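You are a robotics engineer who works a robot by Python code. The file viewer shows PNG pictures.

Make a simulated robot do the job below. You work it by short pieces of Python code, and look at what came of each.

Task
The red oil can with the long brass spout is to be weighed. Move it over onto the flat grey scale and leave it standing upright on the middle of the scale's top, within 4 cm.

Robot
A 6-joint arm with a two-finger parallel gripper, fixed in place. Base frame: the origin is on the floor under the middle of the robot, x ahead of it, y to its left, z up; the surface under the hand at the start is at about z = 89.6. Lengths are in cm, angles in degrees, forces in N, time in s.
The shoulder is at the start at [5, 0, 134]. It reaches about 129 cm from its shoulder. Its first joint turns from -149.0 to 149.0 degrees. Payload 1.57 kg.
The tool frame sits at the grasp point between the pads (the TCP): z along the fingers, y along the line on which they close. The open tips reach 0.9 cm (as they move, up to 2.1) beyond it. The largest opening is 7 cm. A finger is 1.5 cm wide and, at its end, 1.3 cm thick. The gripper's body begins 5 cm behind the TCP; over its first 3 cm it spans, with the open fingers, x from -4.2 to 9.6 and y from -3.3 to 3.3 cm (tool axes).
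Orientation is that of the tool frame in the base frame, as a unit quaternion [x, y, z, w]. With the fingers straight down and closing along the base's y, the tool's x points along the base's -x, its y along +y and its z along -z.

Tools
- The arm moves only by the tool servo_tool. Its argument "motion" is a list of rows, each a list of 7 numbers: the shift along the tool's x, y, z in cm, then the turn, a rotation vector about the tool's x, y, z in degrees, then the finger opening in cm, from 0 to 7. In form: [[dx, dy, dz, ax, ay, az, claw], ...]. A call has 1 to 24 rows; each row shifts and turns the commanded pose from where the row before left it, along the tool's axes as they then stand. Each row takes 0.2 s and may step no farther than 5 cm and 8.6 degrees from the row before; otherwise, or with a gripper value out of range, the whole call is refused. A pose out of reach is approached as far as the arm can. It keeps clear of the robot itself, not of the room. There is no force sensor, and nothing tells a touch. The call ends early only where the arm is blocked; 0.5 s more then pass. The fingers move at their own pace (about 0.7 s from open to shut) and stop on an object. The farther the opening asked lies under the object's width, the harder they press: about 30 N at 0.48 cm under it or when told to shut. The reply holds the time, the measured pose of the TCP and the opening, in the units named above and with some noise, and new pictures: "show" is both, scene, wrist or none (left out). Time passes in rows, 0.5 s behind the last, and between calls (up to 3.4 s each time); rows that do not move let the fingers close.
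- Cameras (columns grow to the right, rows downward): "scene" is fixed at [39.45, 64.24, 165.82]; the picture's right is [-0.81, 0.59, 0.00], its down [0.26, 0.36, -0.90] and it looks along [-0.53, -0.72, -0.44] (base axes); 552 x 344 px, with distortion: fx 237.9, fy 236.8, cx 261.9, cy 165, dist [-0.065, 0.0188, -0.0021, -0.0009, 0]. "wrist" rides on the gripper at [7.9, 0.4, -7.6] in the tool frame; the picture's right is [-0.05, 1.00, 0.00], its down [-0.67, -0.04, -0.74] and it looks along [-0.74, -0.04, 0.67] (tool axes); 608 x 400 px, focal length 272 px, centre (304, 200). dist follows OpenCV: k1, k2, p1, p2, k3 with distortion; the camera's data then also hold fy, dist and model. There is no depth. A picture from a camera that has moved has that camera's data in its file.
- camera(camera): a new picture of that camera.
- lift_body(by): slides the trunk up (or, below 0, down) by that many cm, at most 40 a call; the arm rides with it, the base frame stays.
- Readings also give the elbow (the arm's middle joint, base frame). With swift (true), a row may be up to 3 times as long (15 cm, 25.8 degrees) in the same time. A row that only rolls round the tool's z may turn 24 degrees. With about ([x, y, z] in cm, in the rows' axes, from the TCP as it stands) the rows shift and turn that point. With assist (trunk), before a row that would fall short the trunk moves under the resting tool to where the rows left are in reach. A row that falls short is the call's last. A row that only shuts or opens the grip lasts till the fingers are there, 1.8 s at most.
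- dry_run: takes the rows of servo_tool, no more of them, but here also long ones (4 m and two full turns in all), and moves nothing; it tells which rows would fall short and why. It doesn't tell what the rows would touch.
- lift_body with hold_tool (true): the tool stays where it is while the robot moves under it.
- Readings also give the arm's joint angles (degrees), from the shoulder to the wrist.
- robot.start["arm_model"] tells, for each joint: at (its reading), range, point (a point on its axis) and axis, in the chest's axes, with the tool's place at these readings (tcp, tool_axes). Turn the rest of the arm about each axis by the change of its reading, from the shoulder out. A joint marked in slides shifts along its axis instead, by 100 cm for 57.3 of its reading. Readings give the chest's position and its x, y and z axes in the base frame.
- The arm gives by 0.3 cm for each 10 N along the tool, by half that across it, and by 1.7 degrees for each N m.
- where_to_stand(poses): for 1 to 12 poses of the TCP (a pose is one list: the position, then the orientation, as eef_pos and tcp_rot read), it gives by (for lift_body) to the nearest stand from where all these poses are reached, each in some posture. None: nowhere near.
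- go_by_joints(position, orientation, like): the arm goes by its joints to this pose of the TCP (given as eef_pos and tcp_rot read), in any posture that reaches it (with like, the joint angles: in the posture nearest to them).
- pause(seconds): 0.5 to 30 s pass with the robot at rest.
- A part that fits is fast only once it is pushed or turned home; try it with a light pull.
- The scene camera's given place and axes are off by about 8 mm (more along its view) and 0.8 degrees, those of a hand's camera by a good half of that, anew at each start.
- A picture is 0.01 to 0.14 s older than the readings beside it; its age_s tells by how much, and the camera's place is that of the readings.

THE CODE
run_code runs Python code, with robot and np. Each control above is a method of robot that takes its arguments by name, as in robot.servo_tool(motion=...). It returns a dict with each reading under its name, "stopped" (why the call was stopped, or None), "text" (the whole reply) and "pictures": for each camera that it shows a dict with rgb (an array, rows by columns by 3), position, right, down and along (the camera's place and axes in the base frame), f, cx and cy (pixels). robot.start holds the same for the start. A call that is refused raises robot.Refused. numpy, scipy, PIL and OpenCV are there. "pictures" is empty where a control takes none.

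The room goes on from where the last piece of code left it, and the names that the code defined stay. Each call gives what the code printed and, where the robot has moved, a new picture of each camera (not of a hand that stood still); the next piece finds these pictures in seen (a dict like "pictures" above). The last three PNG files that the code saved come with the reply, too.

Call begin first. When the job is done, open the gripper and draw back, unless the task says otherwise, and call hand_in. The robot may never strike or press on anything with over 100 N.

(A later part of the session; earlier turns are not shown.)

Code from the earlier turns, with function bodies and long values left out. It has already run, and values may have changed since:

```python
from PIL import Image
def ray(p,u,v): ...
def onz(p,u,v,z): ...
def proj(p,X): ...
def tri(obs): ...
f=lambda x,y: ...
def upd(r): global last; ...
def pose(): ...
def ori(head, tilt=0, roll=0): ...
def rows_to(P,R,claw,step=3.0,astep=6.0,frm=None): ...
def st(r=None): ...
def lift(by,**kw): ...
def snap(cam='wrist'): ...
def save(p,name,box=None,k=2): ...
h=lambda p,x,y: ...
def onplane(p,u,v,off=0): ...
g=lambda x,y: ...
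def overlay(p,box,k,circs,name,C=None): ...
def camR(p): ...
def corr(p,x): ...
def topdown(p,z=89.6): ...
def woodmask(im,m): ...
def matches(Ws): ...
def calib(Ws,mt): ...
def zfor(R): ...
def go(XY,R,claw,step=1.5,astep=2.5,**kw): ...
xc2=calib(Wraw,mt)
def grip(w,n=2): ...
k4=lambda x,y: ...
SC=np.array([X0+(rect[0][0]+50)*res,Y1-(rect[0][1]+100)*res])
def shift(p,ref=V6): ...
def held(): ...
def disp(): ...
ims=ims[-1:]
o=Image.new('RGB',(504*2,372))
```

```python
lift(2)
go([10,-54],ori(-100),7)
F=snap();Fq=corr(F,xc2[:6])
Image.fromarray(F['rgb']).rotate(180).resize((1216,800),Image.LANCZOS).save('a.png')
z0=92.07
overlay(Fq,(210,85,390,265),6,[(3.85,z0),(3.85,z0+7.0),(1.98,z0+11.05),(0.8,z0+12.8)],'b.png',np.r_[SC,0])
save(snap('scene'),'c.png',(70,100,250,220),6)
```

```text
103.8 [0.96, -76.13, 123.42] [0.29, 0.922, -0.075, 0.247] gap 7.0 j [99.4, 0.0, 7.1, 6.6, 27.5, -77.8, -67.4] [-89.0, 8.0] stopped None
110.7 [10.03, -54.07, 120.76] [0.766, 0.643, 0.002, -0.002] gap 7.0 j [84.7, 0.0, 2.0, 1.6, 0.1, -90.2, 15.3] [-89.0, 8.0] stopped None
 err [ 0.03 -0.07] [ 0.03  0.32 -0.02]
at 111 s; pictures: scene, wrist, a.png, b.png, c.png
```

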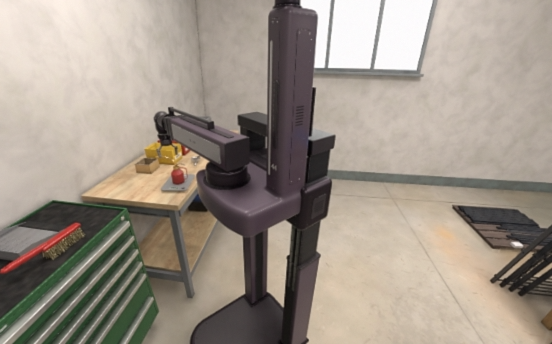

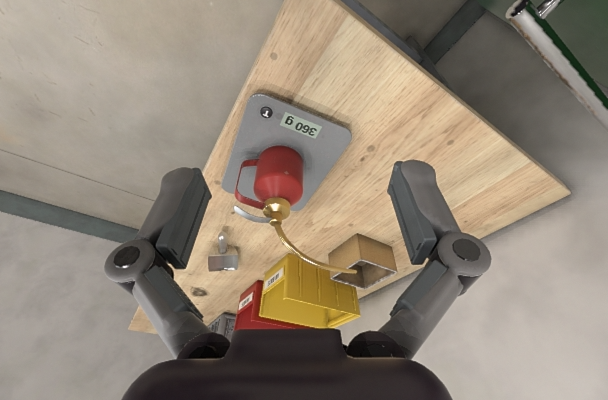

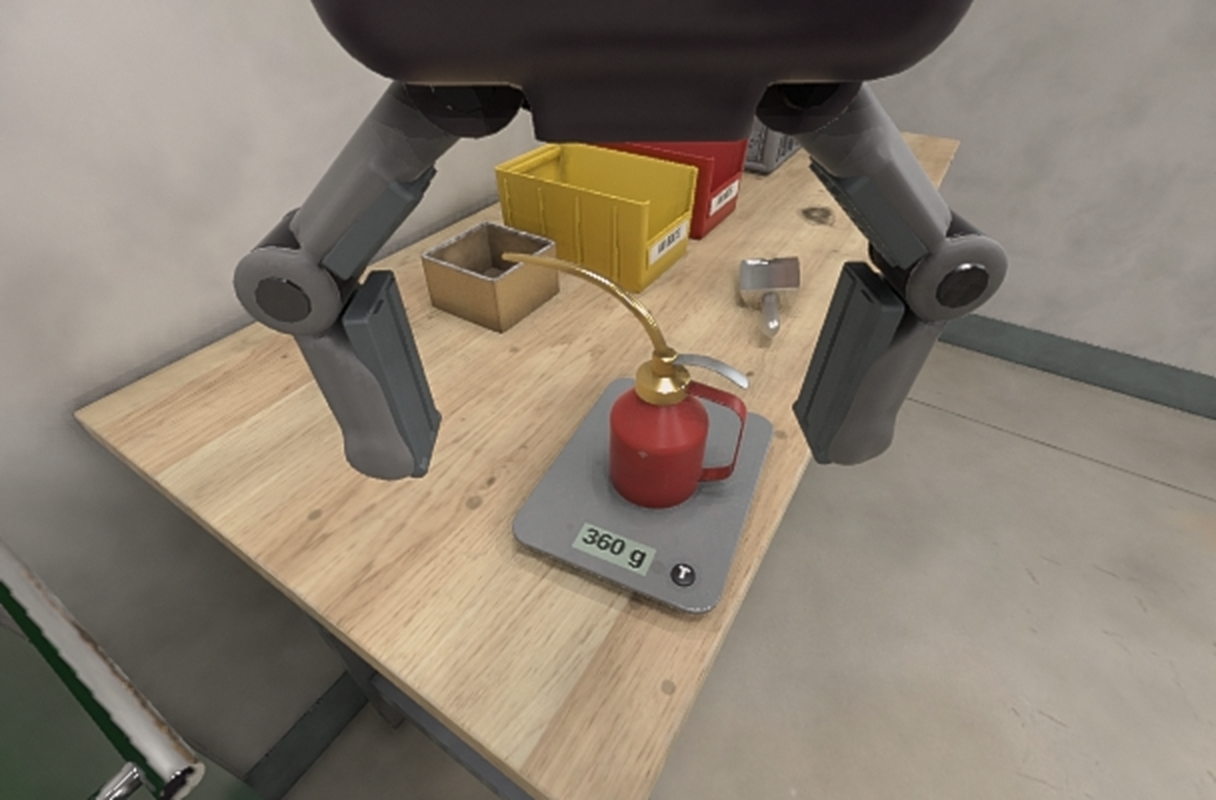

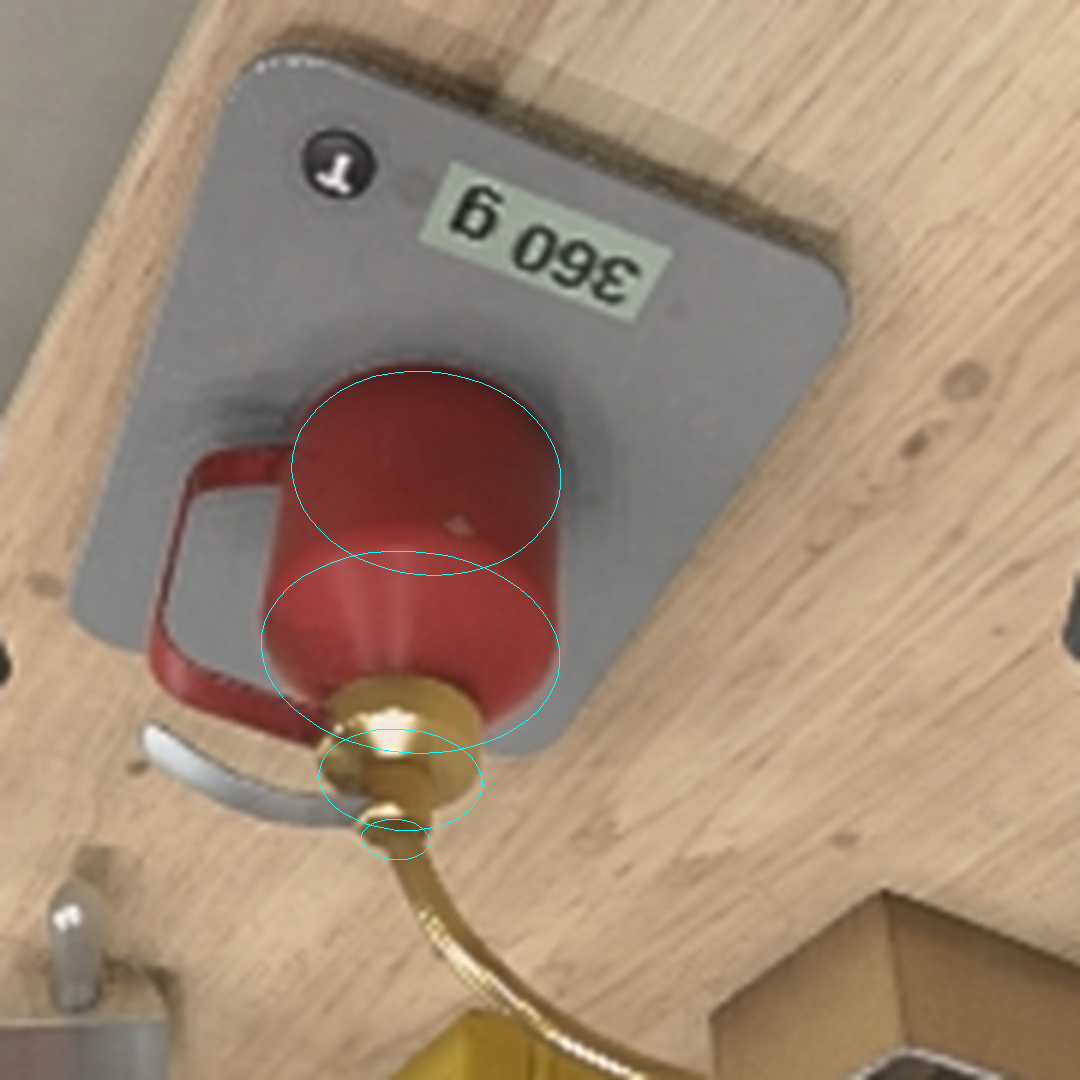

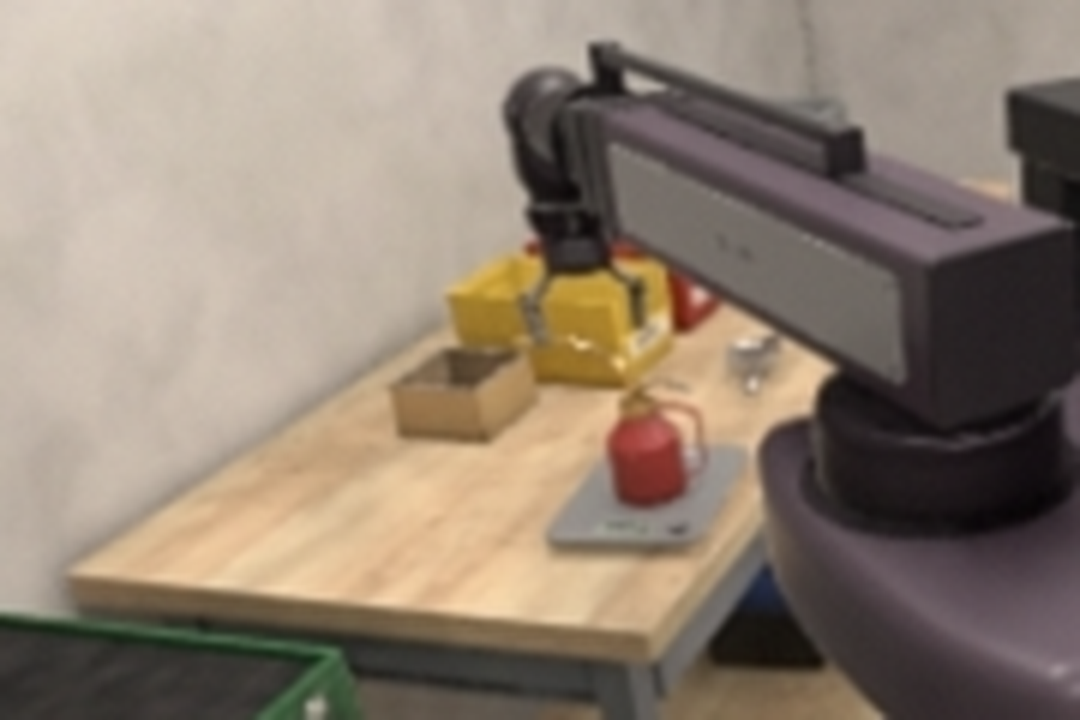

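Request:
hand_in()

```text
Handed in.
```

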